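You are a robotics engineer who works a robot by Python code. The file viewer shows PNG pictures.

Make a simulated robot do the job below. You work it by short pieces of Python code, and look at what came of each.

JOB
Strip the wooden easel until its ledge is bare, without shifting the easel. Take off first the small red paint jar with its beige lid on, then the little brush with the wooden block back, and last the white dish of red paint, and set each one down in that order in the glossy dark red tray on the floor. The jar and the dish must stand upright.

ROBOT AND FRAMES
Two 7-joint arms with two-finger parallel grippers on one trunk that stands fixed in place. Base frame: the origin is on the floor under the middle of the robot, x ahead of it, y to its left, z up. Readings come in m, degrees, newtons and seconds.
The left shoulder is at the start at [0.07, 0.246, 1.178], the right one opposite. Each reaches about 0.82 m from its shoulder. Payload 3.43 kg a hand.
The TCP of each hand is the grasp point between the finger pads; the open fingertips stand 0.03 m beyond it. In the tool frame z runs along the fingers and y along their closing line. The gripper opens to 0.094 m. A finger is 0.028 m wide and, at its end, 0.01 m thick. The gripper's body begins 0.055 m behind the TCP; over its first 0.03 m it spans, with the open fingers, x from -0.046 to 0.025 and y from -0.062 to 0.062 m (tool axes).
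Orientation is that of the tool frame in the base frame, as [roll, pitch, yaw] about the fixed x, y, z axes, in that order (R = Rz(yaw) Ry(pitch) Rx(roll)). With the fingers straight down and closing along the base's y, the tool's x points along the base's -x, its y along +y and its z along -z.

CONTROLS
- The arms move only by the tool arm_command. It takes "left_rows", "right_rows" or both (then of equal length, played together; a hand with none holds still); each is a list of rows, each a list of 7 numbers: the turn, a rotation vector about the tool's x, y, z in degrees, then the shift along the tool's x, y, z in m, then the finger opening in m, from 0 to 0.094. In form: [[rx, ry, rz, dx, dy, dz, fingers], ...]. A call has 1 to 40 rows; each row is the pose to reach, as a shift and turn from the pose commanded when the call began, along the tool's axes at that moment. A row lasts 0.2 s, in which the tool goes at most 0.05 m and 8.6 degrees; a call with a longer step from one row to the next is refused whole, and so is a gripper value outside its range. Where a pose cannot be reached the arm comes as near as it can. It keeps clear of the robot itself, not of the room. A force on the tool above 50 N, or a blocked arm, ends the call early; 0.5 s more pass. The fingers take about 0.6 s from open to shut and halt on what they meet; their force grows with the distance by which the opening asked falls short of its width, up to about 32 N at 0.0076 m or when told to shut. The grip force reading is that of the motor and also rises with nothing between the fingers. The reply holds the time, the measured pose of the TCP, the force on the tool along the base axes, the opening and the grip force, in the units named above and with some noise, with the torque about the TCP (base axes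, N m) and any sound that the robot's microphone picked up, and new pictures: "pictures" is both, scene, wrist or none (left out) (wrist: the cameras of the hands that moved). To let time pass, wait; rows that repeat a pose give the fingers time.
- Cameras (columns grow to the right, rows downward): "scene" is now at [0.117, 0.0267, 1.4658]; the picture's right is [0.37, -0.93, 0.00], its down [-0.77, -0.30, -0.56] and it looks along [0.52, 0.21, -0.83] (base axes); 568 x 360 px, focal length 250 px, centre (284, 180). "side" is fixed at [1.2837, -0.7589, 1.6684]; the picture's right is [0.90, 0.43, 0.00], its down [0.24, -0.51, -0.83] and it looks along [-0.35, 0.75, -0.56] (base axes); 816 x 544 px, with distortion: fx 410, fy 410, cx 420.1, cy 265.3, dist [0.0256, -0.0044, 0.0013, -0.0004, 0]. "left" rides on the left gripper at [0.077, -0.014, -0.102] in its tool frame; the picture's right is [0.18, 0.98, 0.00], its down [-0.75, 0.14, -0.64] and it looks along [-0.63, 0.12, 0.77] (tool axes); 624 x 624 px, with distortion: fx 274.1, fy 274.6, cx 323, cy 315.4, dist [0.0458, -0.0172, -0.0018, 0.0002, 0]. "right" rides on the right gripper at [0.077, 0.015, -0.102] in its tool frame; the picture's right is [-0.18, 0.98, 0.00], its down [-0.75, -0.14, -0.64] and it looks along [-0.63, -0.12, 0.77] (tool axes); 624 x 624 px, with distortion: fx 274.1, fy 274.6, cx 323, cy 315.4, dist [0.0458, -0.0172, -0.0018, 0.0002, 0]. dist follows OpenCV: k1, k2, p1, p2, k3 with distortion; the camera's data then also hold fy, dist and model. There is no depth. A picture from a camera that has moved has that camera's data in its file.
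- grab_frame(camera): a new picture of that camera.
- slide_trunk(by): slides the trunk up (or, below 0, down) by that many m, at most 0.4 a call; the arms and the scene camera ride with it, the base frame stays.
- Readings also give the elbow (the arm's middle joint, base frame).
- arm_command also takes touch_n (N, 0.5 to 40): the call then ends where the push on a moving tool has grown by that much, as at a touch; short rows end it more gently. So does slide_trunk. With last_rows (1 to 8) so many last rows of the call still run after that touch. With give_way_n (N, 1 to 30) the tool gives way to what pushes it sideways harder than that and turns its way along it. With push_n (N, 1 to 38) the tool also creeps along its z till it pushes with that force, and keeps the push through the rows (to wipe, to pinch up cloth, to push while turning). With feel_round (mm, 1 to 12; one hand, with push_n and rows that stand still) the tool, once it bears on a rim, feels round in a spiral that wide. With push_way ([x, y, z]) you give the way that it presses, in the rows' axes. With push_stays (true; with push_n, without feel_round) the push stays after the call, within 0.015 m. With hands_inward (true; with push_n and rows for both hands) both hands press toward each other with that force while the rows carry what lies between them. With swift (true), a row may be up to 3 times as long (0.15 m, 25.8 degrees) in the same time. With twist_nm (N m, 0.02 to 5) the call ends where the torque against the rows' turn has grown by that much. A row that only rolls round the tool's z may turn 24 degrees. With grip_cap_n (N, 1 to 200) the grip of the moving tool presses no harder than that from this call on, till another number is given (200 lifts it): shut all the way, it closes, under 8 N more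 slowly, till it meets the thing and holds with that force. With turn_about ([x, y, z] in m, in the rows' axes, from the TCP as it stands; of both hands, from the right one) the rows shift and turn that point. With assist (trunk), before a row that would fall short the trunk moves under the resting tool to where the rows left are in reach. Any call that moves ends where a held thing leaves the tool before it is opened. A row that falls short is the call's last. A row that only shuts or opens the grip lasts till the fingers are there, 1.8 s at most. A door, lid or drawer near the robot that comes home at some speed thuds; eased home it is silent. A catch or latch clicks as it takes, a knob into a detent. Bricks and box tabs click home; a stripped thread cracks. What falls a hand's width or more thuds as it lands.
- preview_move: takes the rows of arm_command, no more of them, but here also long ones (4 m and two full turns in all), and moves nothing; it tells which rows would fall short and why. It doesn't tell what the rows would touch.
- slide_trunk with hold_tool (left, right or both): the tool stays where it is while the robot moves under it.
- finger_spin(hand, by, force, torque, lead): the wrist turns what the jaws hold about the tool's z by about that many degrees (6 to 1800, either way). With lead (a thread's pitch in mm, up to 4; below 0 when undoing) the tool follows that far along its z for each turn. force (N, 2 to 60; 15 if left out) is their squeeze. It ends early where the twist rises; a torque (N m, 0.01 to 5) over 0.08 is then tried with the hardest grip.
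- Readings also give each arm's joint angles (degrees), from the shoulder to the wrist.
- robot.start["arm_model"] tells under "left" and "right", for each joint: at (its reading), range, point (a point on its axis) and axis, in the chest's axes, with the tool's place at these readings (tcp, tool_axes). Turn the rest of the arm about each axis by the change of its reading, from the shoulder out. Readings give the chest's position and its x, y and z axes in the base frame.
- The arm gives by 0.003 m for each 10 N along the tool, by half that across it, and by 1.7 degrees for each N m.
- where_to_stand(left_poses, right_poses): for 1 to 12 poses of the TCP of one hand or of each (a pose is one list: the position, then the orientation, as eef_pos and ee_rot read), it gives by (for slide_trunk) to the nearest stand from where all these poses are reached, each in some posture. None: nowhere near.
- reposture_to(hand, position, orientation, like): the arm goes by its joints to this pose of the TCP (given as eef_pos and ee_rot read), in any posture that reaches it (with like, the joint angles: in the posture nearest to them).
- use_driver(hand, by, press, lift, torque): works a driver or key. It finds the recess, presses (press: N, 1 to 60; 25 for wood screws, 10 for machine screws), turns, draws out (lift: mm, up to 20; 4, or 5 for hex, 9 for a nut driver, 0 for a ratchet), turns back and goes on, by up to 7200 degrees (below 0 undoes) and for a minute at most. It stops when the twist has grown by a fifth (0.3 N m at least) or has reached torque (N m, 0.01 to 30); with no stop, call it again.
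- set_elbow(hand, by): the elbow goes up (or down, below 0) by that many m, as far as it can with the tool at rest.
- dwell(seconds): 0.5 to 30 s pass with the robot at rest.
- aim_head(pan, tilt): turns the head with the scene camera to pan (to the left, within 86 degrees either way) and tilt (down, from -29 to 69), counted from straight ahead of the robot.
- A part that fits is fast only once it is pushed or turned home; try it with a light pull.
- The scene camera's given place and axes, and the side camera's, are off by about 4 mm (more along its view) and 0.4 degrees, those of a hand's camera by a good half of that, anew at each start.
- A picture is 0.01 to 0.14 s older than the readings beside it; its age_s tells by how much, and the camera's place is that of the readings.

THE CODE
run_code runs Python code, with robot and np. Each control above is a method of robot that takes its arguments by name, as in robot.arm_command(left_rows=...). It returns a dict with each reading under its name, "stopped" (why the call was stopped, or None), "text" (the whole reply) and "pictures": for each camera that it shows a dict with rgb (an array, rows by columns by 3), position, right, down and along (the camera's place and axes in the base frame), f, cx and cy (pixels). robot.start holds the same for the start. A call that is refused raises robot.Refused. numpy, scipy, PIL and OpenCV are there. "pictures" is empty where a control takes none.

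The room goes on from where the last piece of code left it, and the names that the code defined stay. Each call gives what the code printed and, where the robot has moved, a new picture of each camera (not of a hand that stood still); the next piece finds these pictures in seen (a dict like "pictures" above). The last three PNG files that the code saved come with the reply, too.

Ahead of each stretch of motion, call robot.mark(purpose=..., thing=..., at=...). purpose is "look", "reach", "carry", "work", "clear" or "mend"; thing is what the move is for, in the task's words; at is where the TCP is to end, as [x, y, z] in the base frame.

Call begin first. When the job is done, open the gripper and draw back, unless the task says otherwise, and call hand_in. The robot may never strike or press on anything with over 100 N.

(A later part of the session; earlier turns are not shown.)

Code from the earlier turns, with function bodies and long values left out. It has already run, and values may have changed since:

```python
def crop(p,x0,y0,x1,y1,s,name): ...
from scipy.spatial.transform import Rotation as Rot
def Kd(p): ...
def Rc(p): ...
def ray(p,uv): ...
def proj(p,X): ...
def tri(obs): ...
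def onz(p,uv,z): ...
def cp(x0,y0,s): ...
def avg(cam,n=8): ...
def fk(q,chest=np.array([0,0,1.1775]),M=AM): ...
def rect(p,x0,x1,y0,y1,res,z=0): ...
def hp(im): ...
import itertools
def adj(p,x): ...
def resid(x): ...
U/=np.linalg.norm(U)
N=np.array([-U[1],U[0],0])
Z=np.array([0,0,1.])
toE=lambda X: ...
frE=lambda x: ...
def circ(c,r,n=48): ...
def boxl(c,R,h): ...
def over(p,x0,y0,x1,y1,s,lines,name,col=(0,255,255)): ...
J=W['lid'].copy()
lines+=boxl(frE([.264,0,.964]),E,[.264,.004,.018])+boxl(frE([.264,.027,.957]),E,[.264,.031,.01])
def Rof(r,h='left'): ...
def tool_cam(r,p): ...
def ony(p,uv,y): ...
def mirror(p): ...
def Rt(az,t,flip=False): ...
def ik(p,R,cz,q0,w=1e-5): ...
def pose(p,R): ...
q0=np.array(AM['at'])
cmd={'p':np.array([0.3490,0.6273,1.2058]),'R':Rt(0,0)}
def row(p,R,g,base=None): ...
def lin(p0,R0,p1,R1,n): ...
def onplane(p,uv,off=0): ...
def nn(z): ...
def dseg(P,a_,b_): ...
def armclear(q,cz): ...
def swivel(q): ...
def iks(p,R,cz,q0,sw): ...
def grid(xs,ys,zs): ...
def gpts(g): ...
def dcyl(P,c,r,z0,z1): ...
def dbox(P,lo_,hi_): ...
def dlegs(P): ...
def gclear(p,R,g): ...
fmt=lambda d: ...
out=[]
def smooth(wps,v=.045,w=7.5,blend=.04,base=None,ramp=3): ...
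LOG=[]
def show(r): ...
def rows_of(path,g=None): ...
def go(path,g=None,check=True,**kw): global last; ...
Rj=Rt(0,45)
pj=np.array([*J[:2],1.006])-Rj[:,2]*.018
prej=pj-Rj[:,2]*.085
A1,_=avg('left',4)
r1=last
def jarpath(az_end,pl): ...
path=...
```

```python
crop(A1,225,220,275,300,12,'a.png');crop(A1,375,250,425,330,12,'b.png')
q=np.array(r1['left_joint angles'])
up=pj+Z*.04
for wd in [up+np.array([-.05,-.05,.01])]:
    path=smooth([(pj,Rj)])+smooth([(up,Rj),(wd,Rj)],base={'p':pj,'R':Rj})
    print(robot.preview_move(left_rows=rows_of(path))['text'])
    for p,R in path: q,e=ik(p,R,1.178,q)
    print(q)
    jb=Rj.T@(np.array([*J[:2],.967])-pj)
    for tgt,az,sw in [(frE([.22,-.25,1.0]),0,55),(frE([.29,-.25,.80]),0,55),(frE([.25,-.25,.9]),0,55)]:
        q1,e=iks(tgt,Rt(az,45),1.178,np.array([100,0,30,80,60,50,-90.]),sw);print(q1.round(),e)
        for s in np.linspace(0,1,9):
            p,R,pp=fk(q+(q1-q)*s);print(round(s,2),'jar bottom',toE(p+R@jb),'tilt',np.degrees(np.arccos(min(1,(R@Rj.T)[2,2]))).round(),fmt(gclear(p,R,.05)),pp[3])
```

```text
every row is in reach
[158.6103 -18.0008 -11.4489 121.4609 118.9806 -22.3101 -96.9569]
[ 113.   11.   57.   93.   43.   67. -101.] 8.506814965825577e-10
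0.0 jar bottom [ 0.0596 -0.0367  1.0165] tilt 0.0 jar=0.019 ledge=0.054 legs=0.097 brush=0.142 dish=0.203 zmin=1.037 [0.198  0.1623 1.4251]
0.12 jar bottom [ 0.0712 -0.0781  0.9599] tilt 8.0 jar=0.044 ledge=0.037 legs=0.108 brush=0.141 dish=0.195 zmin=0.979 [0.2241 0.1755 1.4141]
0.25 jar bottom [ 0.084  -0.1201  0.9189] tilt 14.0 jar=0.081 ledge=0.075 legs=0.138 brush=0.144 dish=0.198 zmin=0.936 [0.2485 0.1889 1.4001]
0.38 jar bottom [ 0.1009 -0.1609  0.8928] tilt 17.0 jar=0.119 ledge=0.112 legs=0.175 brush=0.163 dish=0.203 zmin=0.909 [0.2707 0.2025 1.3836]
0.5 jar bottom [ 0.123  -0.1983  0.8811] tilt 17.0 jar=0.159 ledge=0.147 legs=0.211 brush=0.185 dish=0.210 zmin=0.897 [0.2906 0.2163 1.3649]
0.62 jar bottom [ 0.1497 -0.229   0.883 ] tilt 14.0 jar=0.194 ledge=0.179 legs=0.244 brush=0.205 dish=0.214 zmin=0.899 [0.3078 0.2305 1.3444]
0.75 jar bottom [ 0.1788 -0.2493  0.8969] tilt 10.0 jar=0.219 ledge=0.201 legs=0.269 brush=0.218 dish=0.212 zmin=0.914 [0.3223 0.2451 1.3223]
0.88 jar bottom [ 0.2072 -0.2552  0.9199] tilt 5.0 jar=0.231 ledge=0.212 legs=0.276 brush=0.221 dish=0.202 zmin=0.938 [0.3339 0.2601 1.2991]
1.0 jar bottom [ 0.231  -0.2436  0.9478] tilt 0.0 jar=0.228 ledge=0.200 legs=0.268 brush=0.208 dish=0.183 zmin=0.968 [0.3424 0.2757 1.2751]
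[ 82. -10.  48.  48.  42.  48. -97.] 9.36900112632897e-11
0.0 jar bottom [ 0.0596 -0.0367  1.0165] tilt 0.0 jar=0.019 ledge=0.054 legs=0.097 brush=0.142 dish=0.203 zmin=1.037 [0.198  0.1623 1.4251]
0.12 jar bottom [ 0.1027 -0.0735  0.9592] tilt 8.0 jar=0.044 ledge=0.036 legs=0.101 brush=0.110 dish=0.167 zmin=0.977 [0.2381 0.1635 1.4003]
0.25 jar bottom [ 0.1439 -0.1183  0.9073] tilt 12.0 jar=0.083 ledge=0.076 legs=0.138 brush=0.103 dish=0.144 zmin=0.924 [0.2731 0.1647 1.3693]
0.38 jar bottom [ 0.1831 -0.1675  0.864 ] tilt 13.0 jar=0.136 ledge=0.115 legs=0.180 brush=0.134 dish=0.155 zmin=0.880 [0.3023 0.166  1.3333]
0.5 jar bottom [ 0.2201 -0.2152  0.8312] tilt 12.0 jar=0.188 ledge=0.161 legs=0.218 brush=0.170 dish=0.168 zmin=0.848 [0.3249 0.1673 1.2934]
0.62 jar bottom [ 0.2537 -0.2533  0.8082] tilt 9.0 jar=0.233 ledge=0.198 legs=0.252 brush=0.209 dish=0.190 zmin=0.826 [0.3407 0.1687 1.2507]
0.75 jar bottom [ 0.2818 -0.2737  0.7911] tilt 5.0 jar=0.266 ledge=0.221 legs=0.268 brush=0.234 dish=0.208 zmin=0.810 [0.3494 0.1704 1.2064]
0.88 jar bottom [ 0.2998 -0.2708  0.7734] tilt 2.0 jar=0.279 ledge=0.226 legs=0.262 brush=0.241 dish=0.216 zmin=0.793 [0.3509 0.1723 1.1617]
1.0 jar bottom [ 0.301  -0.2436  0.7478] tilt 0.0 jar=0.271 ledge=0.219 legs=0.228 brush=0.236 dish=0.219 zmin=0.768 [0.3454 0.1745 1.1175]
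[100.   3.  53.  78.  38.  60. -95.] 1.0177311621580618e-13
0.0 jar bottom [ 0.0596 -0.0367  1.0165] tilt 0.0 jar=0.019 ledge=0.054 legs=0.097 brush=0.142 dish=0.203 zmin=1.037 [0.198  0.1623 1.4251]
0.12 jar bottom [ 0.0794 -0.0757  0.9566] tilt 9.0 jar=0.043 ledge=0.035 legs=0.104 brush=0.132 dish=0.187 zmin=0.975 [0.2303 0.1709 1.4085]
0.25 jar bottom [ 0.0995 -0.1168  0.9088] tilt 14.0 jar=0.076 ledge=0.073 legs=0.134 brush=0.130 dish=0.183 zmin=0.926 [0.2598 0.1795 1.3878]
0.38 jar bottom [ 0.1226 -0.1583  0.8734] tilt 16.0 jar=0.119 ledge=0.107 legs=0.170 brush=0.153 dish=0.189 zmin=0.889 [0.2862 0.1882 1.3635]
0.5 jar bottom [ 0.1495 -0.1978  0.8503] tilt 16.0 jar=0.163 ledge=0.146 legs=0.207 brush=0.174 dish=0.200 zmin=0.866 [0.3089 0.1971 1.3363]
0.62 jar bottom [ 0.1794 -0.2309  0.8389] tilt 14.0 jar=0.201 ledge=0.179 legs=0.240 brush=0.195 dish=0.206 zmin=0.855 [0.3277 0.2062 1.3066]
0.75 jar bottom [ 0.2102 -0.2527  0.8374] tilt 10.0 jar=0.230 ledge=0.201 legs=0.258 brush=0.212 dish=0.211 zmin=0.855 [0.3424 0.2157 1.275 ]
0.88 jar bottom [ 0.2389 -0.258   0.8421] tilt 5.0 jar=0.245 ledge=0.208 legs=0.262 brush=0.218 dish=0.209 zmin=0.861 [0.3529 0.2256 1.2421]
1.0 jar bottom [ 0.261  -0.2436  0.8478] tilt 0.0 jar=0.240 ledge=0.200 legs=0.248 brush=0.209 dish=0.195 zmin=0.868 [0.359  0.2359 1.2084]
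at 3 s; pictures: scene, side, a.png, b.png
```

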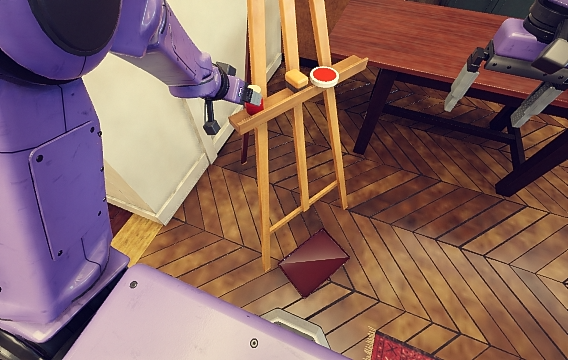

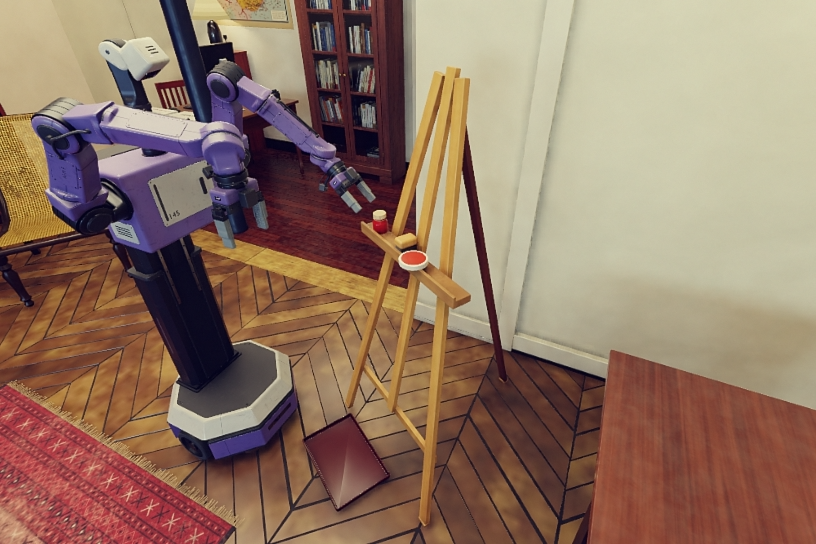

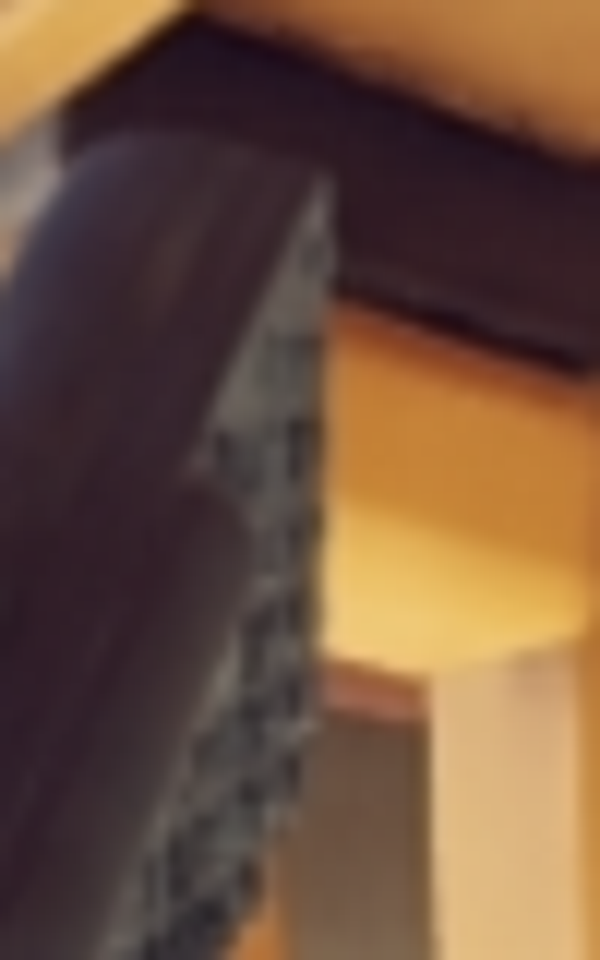

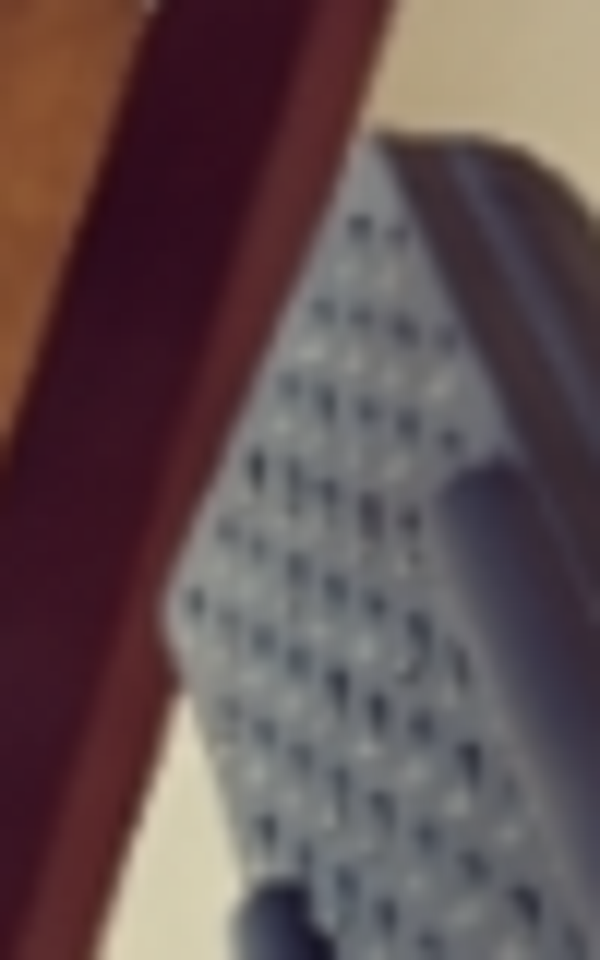

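```python
robot.mark(purpose='reach',thing='small red paint jar',at=pj.tolist())
path=smooth([(pj,Rj)],v=.025)
rows=rows_of(path)+[row(pj,Rj,0)]*4
rows[len(path)-1][6]=.08
r=robot.arm_command(left_rows=rows,grip_cap_n=20,pictures='both');show(r);LOG.append(r);last=r
cmd.update(p=pj.copy(),R=Rj.copy(),g=0)
```

```text
stopped: None
clock: 6.3
left_eef_pos: [0.6117, 0.3167, 1.0212]
left_ee_rot: [179.9, 44.8, -180.0]
left_wrist_force: [-0.1, 0.3, 0.3]
left_mean force: [0.38, 0.18, 0.48]
left_moment: [0.03, 0.01, 0.0]
left_finger_gap: 0.0504
left_grasp_force: 18.1
left_joint angles: [142.6, -10.9, -18.2, 108.3, 123.0, -25.2, -103.8]
left_elbow: [0.2657, 0.2018, 1.3897]
right_eef_pos: [0.5481, -0.1645, 1.2063]
right_ee_rot: [180.0, 0.0, -179.9]
right_wrist_force: [-0.2, 0.2, -0.1]
right_mean force: [-0.26, -0.18, -0.2]
right_moment: [0.01, 0.02, 0.01]
right_finger_gap: 0.0941
right_grasp_force: 0.0
right_joint angles: [152.3, 6.3, 21.5, 75.2, 14.2, -97.0, 48.7]
right_elbow: [0.2299, -0.2643, 1.4227]
left joints allow a turn about the tool's z of: [20.0, -340.0]
trunk travel left (down, up): [-0.758, 0.082]
chest position: [-0.0009, -0.0002, 1.178]
chest axes: [[1.0, 0.0, -0.0001], [0.0, 1.0, 0.0], [0.0001, 0.0, 1.0]]
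head pan, tilt: [21.6, 55.8]
at 6 s; pictures: scene, left, side
```

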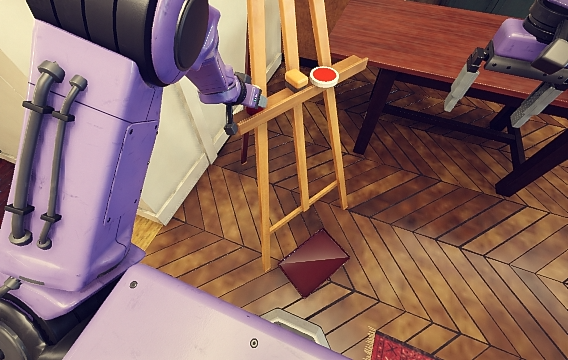

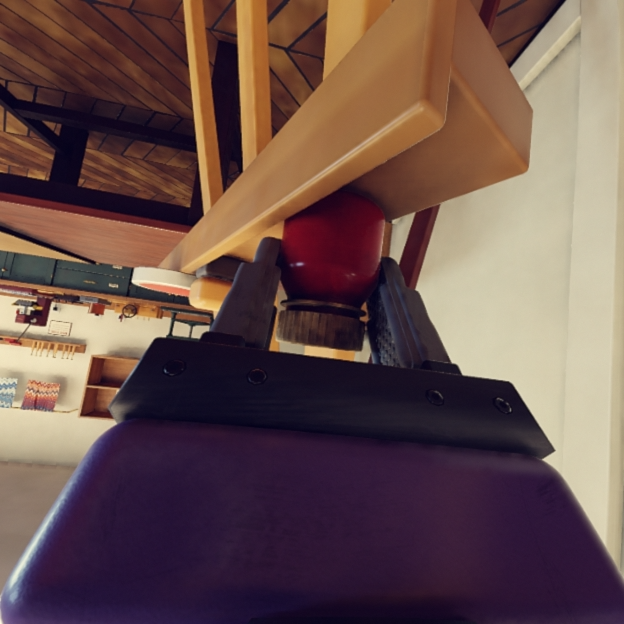

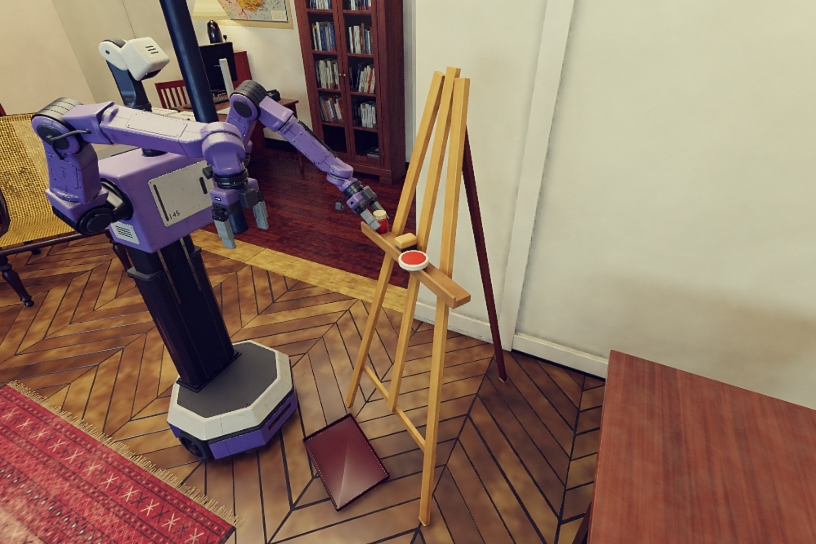

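```python
A2,_=avg('left',4);r2_=last;print(A2['position'],A2['position']-A1['position'],pj-prej)
up=pj+Z*.045
best=None
for wd,az in [(up+np.array([-.06,-.09,.0]),-10),(up+np.array([-.06,-.08,.0]),-10),(up+np.array([-.06,-.06,.0]),-5),(up+np.array([-.05,-.05,.005]),0)]:
    path=smooth([(up,Rj),(wd,Rt(az,45))],v=.035,blend=.018)
    t=robot.preview_move(left_rows=rows_of(path))['text'];print(toE(wd),t)
    if 'every' in t: best=path;break
plj=frE([.28,-.25,.058])
robot.mark(purpose='carry',thing='small red paint jar',at=plj.tolist())
r=go(best)
```

```text
[0.4851 0.3019 1.0394] [ 0.0617 -0.0018 -0.0568] [ 0.0601  0.     -0.0601]
[ 0.0599 -0.0827  1.0637] every row is in reach
stopped: None
clock: 8.3
left_eef_pos: [0.5525, 0.2287, 1.064]
left_ee_rot: [179.8, 44.8, 169.7]
left_wrist_force: [0.5, 0.0, -0.5]
left_moment: [0.0, 0.04, 0.01]
left_finger_gap: 0.0504
left_grasp_force: 17.8
left_joint angles: [161.0, -11.6, -5.5, 123.5, 120.4, -21.8, -109.8]
left_elbow: [0.1899, 0.1909, 1.4371]
right_eef_pos: [0.5483, -0.1643, 1.2061]
right_ee_rot: [180.0, 0.0, -179.9]
right_wrist_force: [-0.6, 1.0, 1.0]
right_moment: [0.0, 0.02, 0.02]
right_finger_gap: 0.0941
right_grasp_force: 0.1
right_joint angles: [152.3, 6.3, 21.6, 75.1, 14.2, -97.2, 48.7]
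right_elbow: [0.2299, -0.2643, 1.4227]
left joints allow a turn about the tool's z of: [20.0, -340.0]
trunk travel left (down, up): [-0.758, 0.082]
chest position: [-0.0007, 0.0, 1.1774]
chest axes: [[1.0, 0.0, -0.0003], [0.0, 1.0, -0.0002], [0.0003, 0.0002, 1.0]]
head pan, tilt: [21.6, 55.8]
cmd [0.5518 0.2251 1.0637] err [0.0007 0.0036 0.0003] [ 0.1747  0.1719 -0.1588]
at 8 s; pictures: scene, left, side
```

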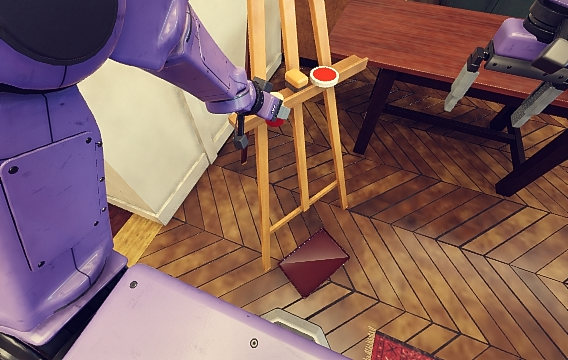

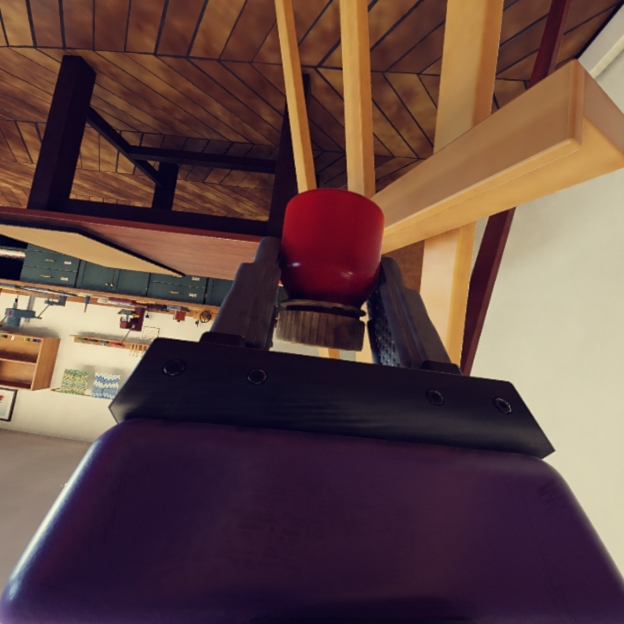

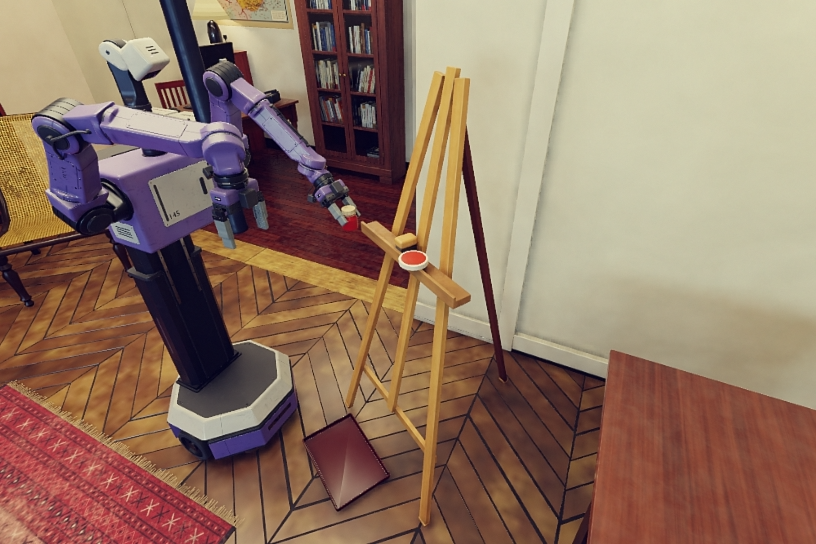

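```python
q=np.array(last['left_joint angles']);jb=Rj.T@(np.array([*J[:2],.967])-pj-Z*.002)
for az,sw,zb in itertools.product([-20,-10,0],[35,45,55],[.775]):
    R1=Rt(az,45);tgt=frE([.287,-.245,zb])-R1@jb
    q1,e=iks(tgt,R1,1.178,np.array([100,0,30,80,60,50,-90.]),sw)
    L=[fk(q+(q1-q)*s) for s in np.linspace(0,1,17)]
    print(az,sw,q1.round(),round(e,4),'tilt',max(np.degrees(np.arccos(min(1,(R@Rj.T)[2,2]))) for p,R,_ in L).round(),'n max',max(toE(p+R@jb)[1] for p,R,_ in L[2:]).round(3),'wd',np.linalg.norm(L[-1][2][5]-Z*.04-L[-1][2][1]).round(3))
```

```text
-20 35 [ 97.  -6.  33.  67.  43.  25. -83.] 0.0 tilt 12.0 n max -0.1 wd 0.572
-20 45 [ 94.  -2.  41.  67.  41.  29. -92.] 0.0 tilt 12.0 n max -0.107 wd 0.572
-20 55 [  90.    3.   49.   67.   38.   34. -101.] 0.0 tilt 12.0 n max -0.115 wd 0.572
-10 35 [ 97. -10.  33.  64.  48.  35. -83.] 0.0 tilt 12.0 n max -0.097 wd 0.576
-10 45 [ 93.  -5.  41.  64.  42.  39. -90.] 0.0 tilt 13.0 n max -0.104 wd 0.576
-10 55 [ 89.  -1.  49.  64.  37.  44. -97.] 0.0 tilt 13.0 n max -0.111 wd 0.576
0 35 [ 95. -13.  33.  60.  53.  43. -84.] 0.0 tilt 12.0 n max -0.094 wd 0.586
0 45 [ 92.  -9.  41.  60.  46.  48. -89.] 0.0 tilt 13.0 n max -0.1 wd 0.586
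0 55 [ 88.  -5.  49.  60.  38.  53. -94.] 0.0 tilt 14.0 n max -0.108 wd 0.586
at 8 s; pictures: none, as the robot has not moved
```

```python
R1=Rt(-8,45);tgt=frE([.287,-.245,.775])-R1@jb
q1,e=iks(tgt,R1,1.178,np.array([100,0,30,80,60,50,-90.]),50)
plj=frE([.287,-.245,.004])-R1@jb
robot.mark(purpose='carry',thing='small red paint jar',at=plj.tolist())
ps=pose(tgt,R1)
r=robot.reposture_to(hand='left',position=ps[:3],orientation=ps[3:],like=q1.tolist());show(r);LOG.append(r);last=r
cmd.update(p=tgt.copy(),R=R1.copy());print(tgt,q1)
```

```text
Traceback (most recent call last):
  File "code23", line 7, in <module>
    r=robot.reposture_to(hand='left',position=ps[:3],orientation=ps[3:],like=q1.tolist());show(r);LOG.append(r);last=r
Refused: it found no way there; nothing moved
at 8 s; pictures: scene, side
```

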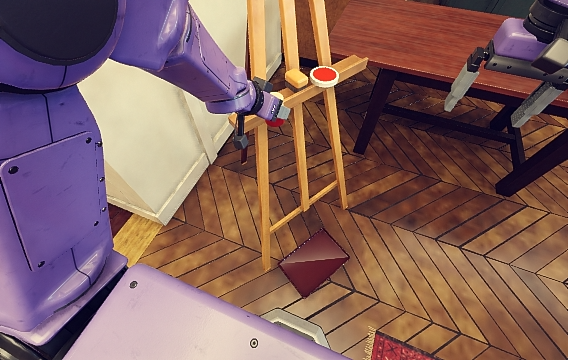

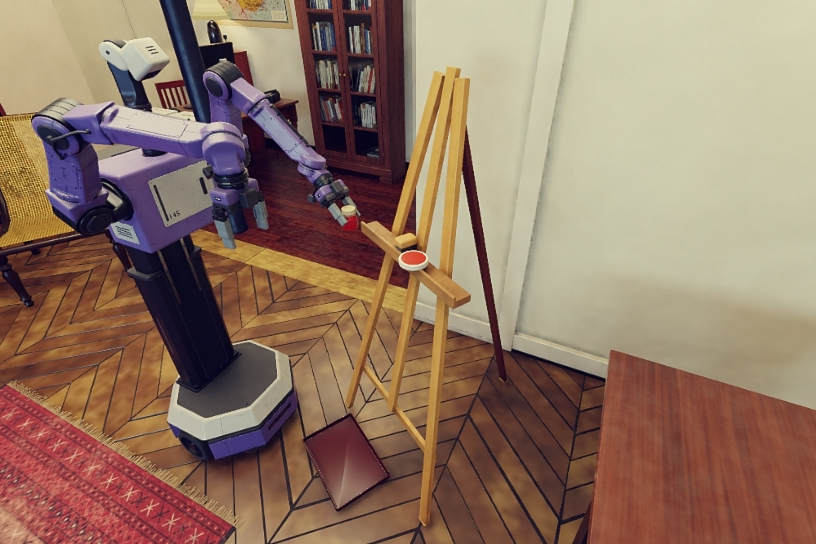

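```python
print(cmd)
for az in [-35,-20,-8,10]:
    R1=Rt(az,45);tgt=frE([.287,-.245,.775])-R1@jb
    for via in [[],[(frE([.07,-.13,.85]),Rt(-10,45))],[(frE([.07,-.13,.85]),Rt(10,45))],[(frE([.2,-.16,1.0]),Rt(-30,45))]]:
        path=smooth(via+[(tgt,R1)],blend=.08)
        print(az,[toE(v[0]) for v in via],len(path),robot.preview_move(left_rows=rows_of(path))['text'][:170])
```

```text
{'p': array([0.5518, 0.2251, 1.0637]), 'R': array([[-0.6964,  0.1736,  0.6964],
       [ 0.1228,  0.9848, -0.1228],
       [-0.7071,  0.    , -0.7071]]), 'g': 0}
-35 [] 10 every row is in reach
-35 [array([ 0.07, -0.13,  0.85])] 12 left hand would fall short: row 4, 5, 6, 7, 8, 9, 10, 11, 12 (row 4: the arm would meet the robot's body; short by 0.011 m and 0.0 degrees; another posture of the arm rea
-35 [array([ 0.07, -0.13,  0.85])] 13 left hand would fall short: row 3, 4, 5, 6, 7, 8, 9, 10, 11, 12, 13 (row 3: the arm would meet the robot's body; short by 0.009 m and 1.0 degrees; another posture of the 
-35 [array([ 0.2 , -0.16,  1.  ])] 11 every row is in reach
-20 [] 10 left hand would fall short: row 5, 6, 7, 8, 9, 10 (row 5: the arm would meet the robot's body; short by 0.033 m and 1.0 degrees; another posture of the arm reaches the la
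-20 [array([ 0.07, -0.13,  0.85])] 12 left hand would fall short: row 4, 5, 6, 7, 8, 9, 10, 11, 12 (row 4: the arm would meet the robot's body; short by 0.022 m and 0.0 degrees; another posture of the arm rea
-20 [array([ 0.07, -0.13,  0.85])] 12 left hand would fall short: row 3, 4, 5, 6, 7, 8, 9, 10, 11, 12 (row 3: the arm would meet the robot's body; short by 0.021 m and 2.0 degrees; another posture of the arm 
-20 [array([ 0.2 , -0.16,  1.  ])] 11 left hand would fall short: row 8, 9, 10, 11 (row 8: the arm would meet the robot's body; short by 0.01 m and 1.0 degrees; another posture of the arm reaches the last pos
-8 [] 10 left hand would fall short: row 4, 5, 6, 7, 8, 9, 10 (row 4: the arm would meet the robot's body; short by 0.033 m and 0.0 degrees; another posture of the arm reaches the
-8 [array([ 0.07, -0.13,  0.85])] 12 left hand would fall short: row 4, 5, 6, 7, 8, 9, 10, 11, 12 (row 4: the arm would meet the robot's body; short by 0.016 m and 0.0 degrees; another posture of the arm rea
-8 [array([ 0.07, -0.13,  0.85])] 12 left hand would fall short: row 3, 4, 5, 6, 7, 8, 9, 10, 11, 12 (row 3: the arm would meet the robot's body; short by 0.021 m and 2.0 degrees; another posture of the arm 
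-8 [array([ 0.2 , -0.16,  1.  ])] 11 left hand would fall short: row 7, 8, 9, 10, 11 (row 7: the arm would meet the robot's body; short by 0.009 m and 1.0 degrees; another posture of the arm reaches the last
10 [] 11 left hand would fall short: row 4, 5, 6, 7, 8, 9, 10, 11 (row 4: the arm would meet the robot's body; short by 0.04 m and 2.0 degrees; another posture of the arm reaches 
10 [array([ 0.07, -0.13,  0.85])] 12 left hand would fall short: row 4, 5, 6, 7, 8, 9, 10, 11, 12 (row 4: the arm would meet the robot's body; short by 0.017 m and 0.0 degrees; another posture of the arm rea
10 [array([ 0.07, -0.13,  0.85])] 12 left hand would fall short: row 3, 4, 5, 6, 7, 8, 9, 10, 11, 12 (row 3: the arm would meet the robot's body; short by 0.021 m and 2.0 degrees; another posture of the arm 
10 [array([ 0.2 , -0.16,  1.  ])] 11 left hand would fall short: row 6, 7, 8, 9, 10, 11 (row 6: the arm would meet the robot's body; short by 0.011 m and 1.0 degrees; another posture of the arm reaches the l
at 8 s; pictures: scene, side
```

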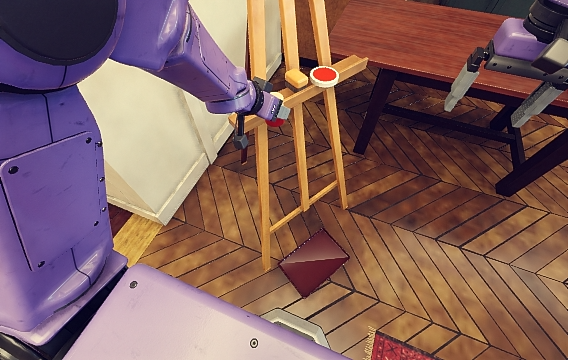

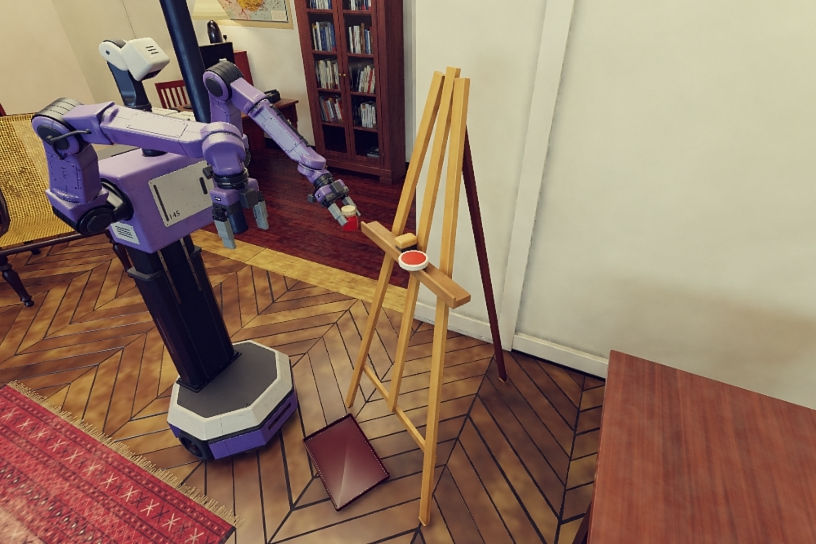

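```python
R1=Rt(-38,45);tgt=frE([.287,-.245,.765])-R1@jb
plj=frE([.287,-.245,.004])-R1@jb
path=smooth([(tgt,R1)])
print(robot.preview_move(left_rows=rows_of(path+[(tgt-Z*.05,R1),(tgt-Z*.05-R1[:,2]*.09,R1)]))['text'])
robot.mark(purpose='carry',thing='small red paint jar',at=plj.tolist())
r=go(path)
q=np.array(r['left_joint angles'])
print([round(armclear(q,cz),3) for cz in np.linspace(1.178,.45,9)])
```

```text
every row is in reach
stopped: None
clock: 11.3
left_eef_pos: [0.6589, -0.0205, 0.8198]
left_ee_rot: [-179.8, 44.9, 141.9]
left_wrist_force: [0.2, 0.2, -1.2]
left_moment: [0.01, 0.01, -0.02]
left_finger_gap: 0.0504
left_grasp_force: 17.7
left_joint angles: [100.3, -14.6, 12.5, 62.7, 120.0, -10.2, -137.4]
left_elbow: [0.3501, 0.1658, 1.2]
right_eef_pos: [0.5484, -0.1644, 1.2061]
right_ee_rot: [180.0, 0.0, -179.9]
right_wrist_force: [-0.5, -0.9, 0.4]
right_moment: [0.03, 0.03, 0.0]
right_finger_gap: 0.0941
right_grasp_force: 0.1
right_joint angles: [152.4, 6.3, 21.6, 75.1, 14.2, -97.2, 48.7]
right_elbow: [0.2299, -0.2643, 1.4227]
left joints allow a turn about the tool's z of: [30.0, -360.0]
trunk travel left (down, up): [-0.758, 0.082]
chest position: [-0.0006, -0.0002, 1.1772]
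chest axes: [[1.0, 0.0, -0.0005], [0.0, 1.0, -0.0001], [0.0005, 0.0001, 1.0]]
head pan, tilt: [21.6, 55.8]
cmd [ 0.6575 -0.0211  0.8187] err [0.0014 0.0006 0.0011] [-0.0498  0.166  -0.2413]
[np.float64(0.153), np.float64(0.157), np.float64(0.162), np.float64(0.149), np.float64(0.132), np.float64(0.114), np.float64(0.093), np.float64(0.075), np.float64(0.074)]
at 11 s; pictures: scene, left, side
```

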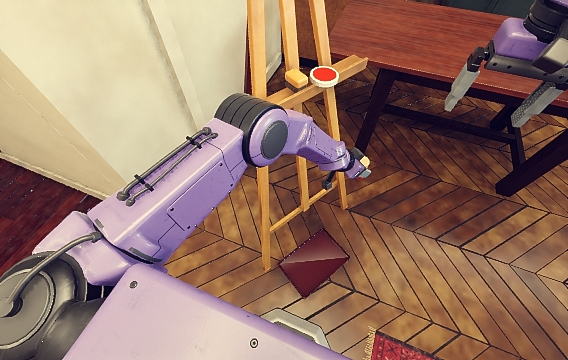

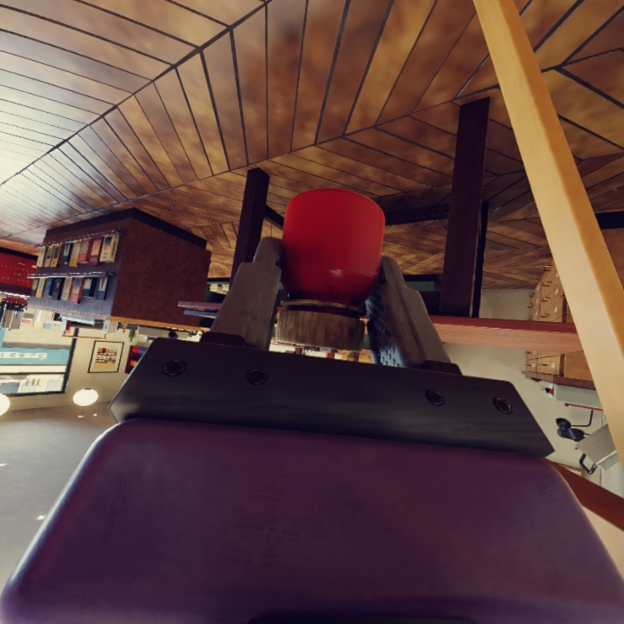

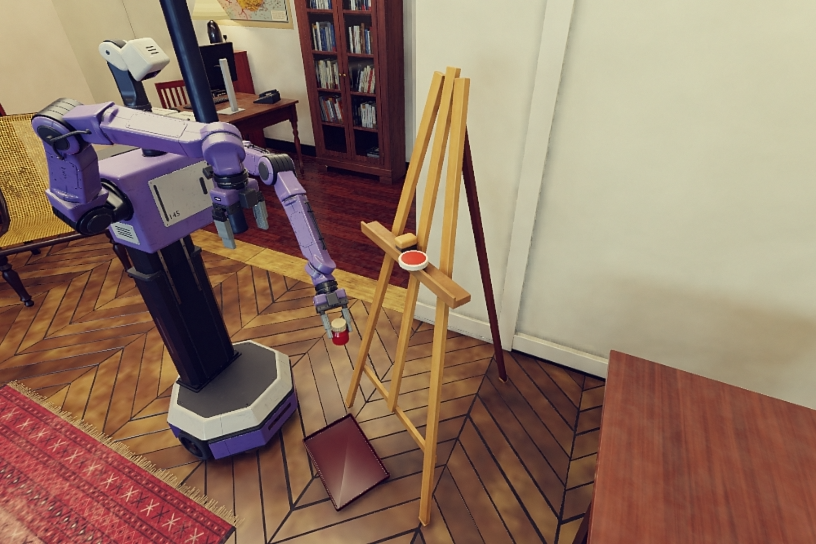

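```python
def slide(by,**kw):
    global last
    n=int(np.ceil(abs(by)/.4-1e-9))
    for i in range(n):
        r=robot.slide_trunk(by=by/n,**kw);LOG.append(r);last=r
        if r['stopped']: show(r);cmd['p']=np.array(r['left_eef_pos']);raise RuntimeError(r['stopped'])
        cmd['p']=cmd['p']+Z*by/n
    show(r);print('cmd',cmd['p']);return r
robot.mark(purpose='carry',thing='small red paint jar',at=plj.tolist())
r=slide(-.73)
```

```text
stopped: None
clock: 21.2
left_eef_pos: [0.6596, -0.019, 0.0897]
left_ee_rot: [-179.9, 44.8, 141.9]
left_wrist_force: [0.6, -0.6, -1.2]
left_moment: [0.01, -0.04, 0.0]
left_finger_gap: 0.0504
left_grasp_force: 17.7
left_joint angles: [100.4, -14.9, 12.1, 62.8, 119.8, -10.5, -136.6]
left_elbow: [0.3489, 0.1647, 0.468]
right_eef_pos: [0.5478, -0.1642, 0.4783]
right_ee_rot: [180.0, 0.0, -180.0]
right_wrist_force: [-0.1, 0.6, -0.3]
right_moment: [-0.01, 0.01, 0.03]
right_finger_gap: 0.0941
right_grasp_force: 0.0
right_joint angles: [152.4, 6.3, 21.5, 74.9, 14.4, -97.4, 48.7]
right_elbow: [0.2294, -0.2696, 0.6917]
trunk travel left (down, up): [-0.028, 0.812]
chest position: [-0.0002, -0.0007, 0.4487]
chest axes: [[1.0, 0.0, -0.0003], [0.0, 1.0, 0.0001], [0.0003, -0.0001, 1.0]]
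head pan, tilt: [21.6, 55.8]
cmd [ 0.6575 -0.0211  0.0887]
at 21 s; pictures: scene, right, left, side
```

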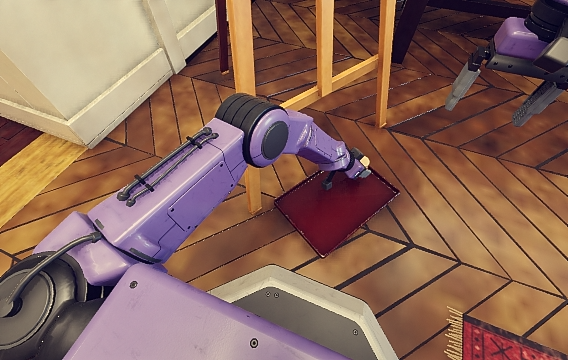

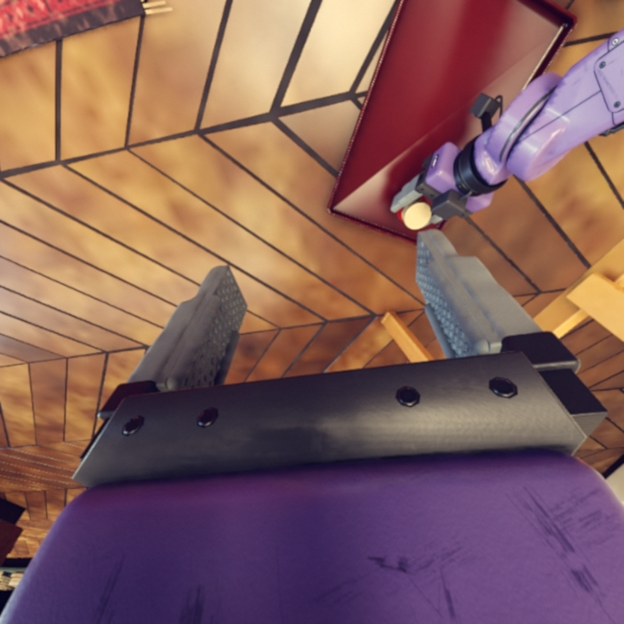

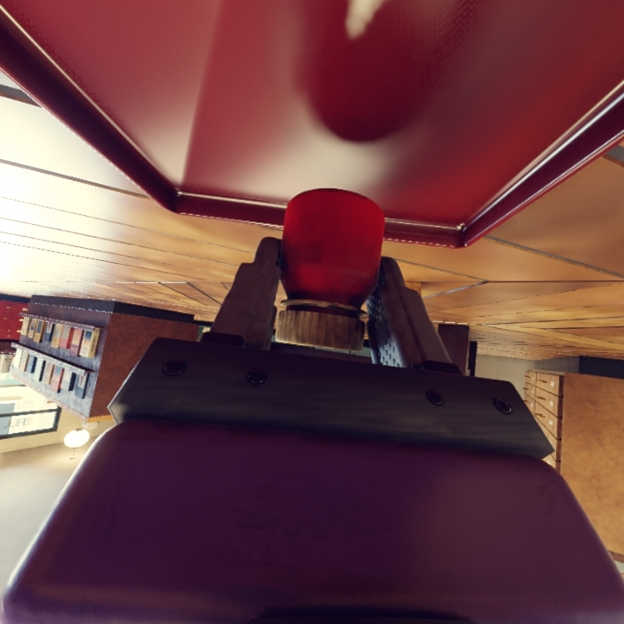

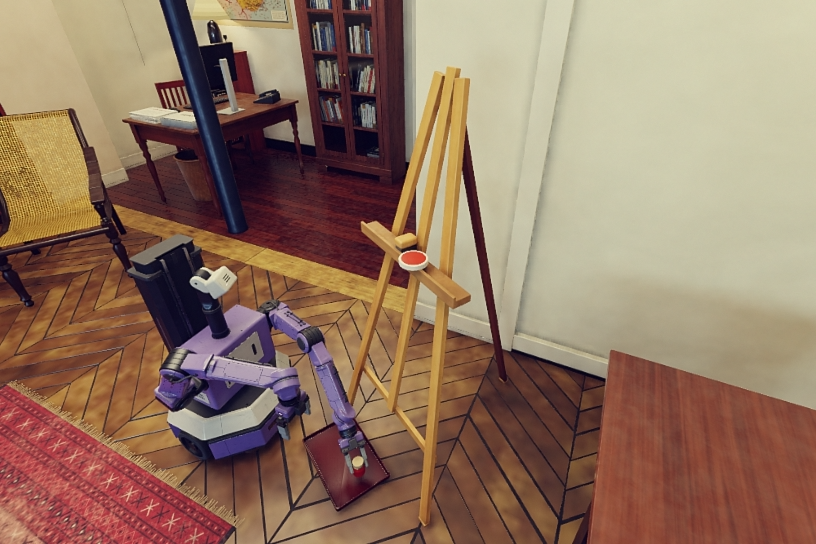

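```python
A3=seen['left'];A3s=seen['scene'];A3r=seen['right']
for uv,z in [((178,190),.004),((173,211),.018),((463,226),.004),((463,248),.018)]: print(toE(onz(A3,uv,z)))
robot.mark(purpose='carry',thing='small red paint jar',at=plj.tolist())
zs=[.084,.079,.074,.069,.065,.062,.06,.058,.056,.054,.052,.05,.048]
r=go([(np.array([*cmd['p'][:2],z]),cmd['R']) for z in zs],touch_n=3)
```

```text
[ 0.3549 -0.3676  0.004 ]
[ 0.3629 -0.3736  0.018 ]
[ 0.3567 -0.1432  0.004 ]
[ 0.3649 -0.1378  0.018 ]
stopped: stopped in row 12 (left hand): the force on the tool changed by as much as was asked; the commanded pose now lies on the row's line, as far along as the tool got
clock: 24.2
left_eef_pos: [0.6605, -0.0201, 0.0561]
left_ee_rot: [179.9, 44.8, 141.9]
left_wrist_force: [-0.4, -0.1, 1.2]
left_moment: [0.04, 0.01, 0.04]
left_finger_gap: 0.0504
left_grasp_force: 18.1
left_joint angles: [93.2, -15.1, 10.8, 55.7, 117.2, -10.4, -135.5]
left_elbow: [0.3505, 0.1677, 0.4352]
right_eef_pos: [0.5488, -0.1654, 0.4768]
right_ee_rot: [180.0, 0.0, -179.9]
right_wrist_force: [-0.1, -0.5, 0.3]
right_moment: [-0.02, 0.01, 0.0]
right_finger_gap: 0.0941
right_grasp_force: 0.0
right_joint angles: [152.3, 6.3, 21.5, 75.0, 14.3, -97.3, 48.6]
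right_elbow: [0.2291, -0.2685, 0.69]
left joints allow a turn about the tool's z of: [50.0, -360.0]
trunk travel left (down, up): [-0.028, 0.812]
chest position: [-0.0003, -0.0007, 0.4487]
chest axes: [[1.0, 0.0, 0.0], [0.0, 1.0, 0.0001], [0.0, -0.0001, 1.0]]
head pan, tilt: [21.6, 55.8]
stopped in row 12 (left hand): the force on the tool changed by as much as was asked; the commanded pose now lies on the row's line, as far along as the tool got
cmd [ 0.6605 -0.0201  0.0561] err [0. 0. 0.] [ 0.179   0.1138 -0.0294]
at 24 s; pictures: scene, left, side
```

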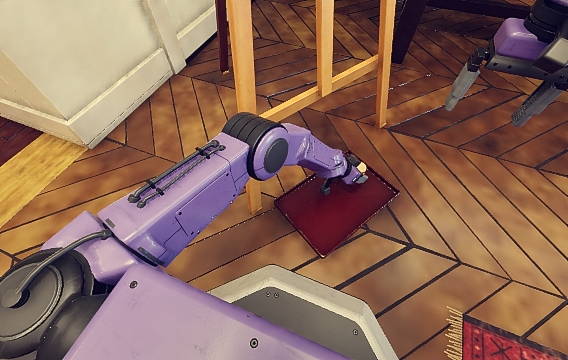

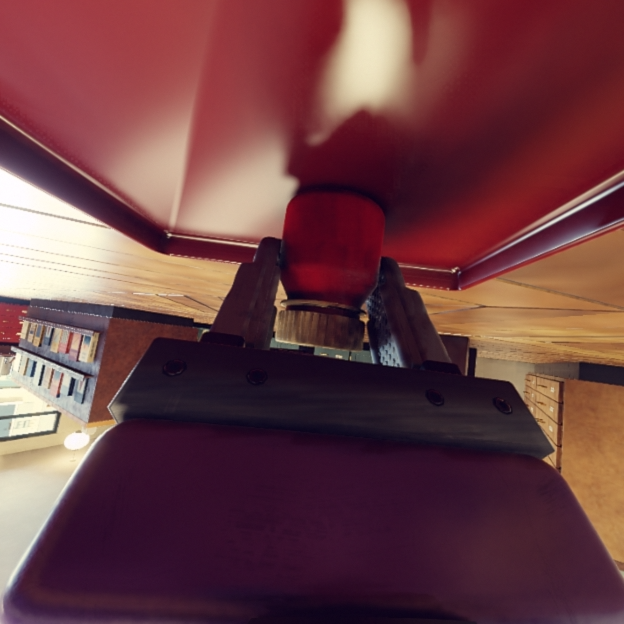

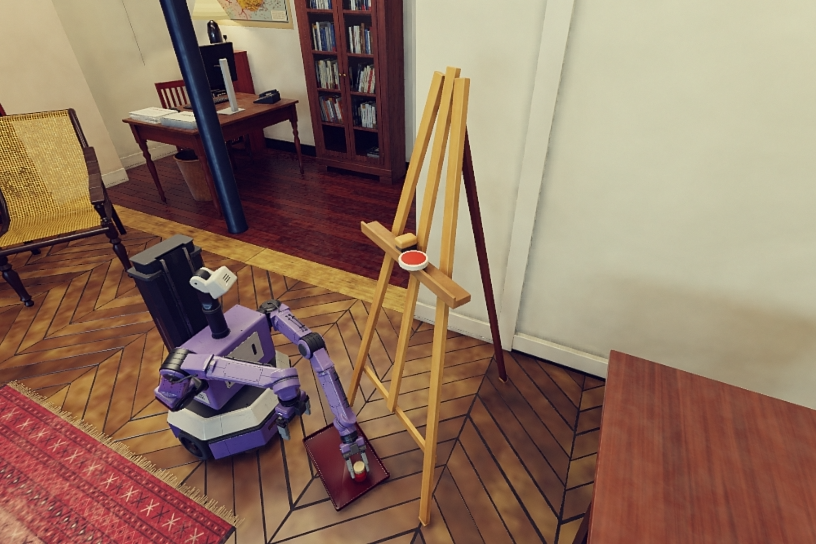

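```python
cmd['p']=np.array([.6595,-.0203,.056])
JT=cmd['p']+cmd['R']@jb;print(toE(JT))
back=cmd['p']-cmd['R'][:,2]*.07+Z*.03
robot.mark(purpose='clear',thing='small red paint jar',at=back.tolist())
r=go([(cmd['p'],cmd['R'])]+smooth([(back,cmd['R'])],v=.04),g=.075)
print(swivel(r['left_joint angles']))
```

```text
[ 0.2884 -0.2433  0.0023]
stopped: None
clock: 26.2
left_eef_pos: [0.6236, 0.0083, 0.1349]
left_ee_rot: [179.9, 44.8, 141.9]
left_wrist_force: [0.3, -0.1, 1.1]
left_moment: [-0.02, 0.01, 0.01]
left_finger_gap: 0.0752
left_grasp_force: 0.0
left_joint angles: [115.6, -16.1, 9.4, 83.6, 138.3, -19.9, -144.9]
left_elbow: [0.3328, 0.1627, 0.5412]
right_eef_pos: [0.5489, -0.1653, 0.4767]
right_ee_rot: [180.0, 0.0, -179.9]
right_wrist_force: [0.0, -0.8, -0.6]
right_moment: [0.0, 0.02, 0.01]
right_finger_gap: 0.0941
right_grasp_force: 0.1
right_joint angles: [152.3, 6.3, 21.5, 75.1, 14.2, -97.1, 48.6]
right_elbow: [0.2291, -0.2685, 0.69]
left joints allow a turn about the tool's z of: [10.0, -360.0]
trunk travel left (down, up): [-0.028, 0.812]
chest position: [0.0006, -0.0008, 0.4482]
chest axes: [[1.0, 0.0, -0.0002], [0.0, 1.0, 0.0001], [0.0002, -0.0001, 1.0]]
head pan, tilt: [21.6, 55.8]
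cmd [0.6205 0.0102 0.1355] err [ 0.0031 -0.0019 -0.0006] [ 0.179   0.1138 -0.0294]
1.7974905292789172
at 26 s; pictures: scene, left, side
```

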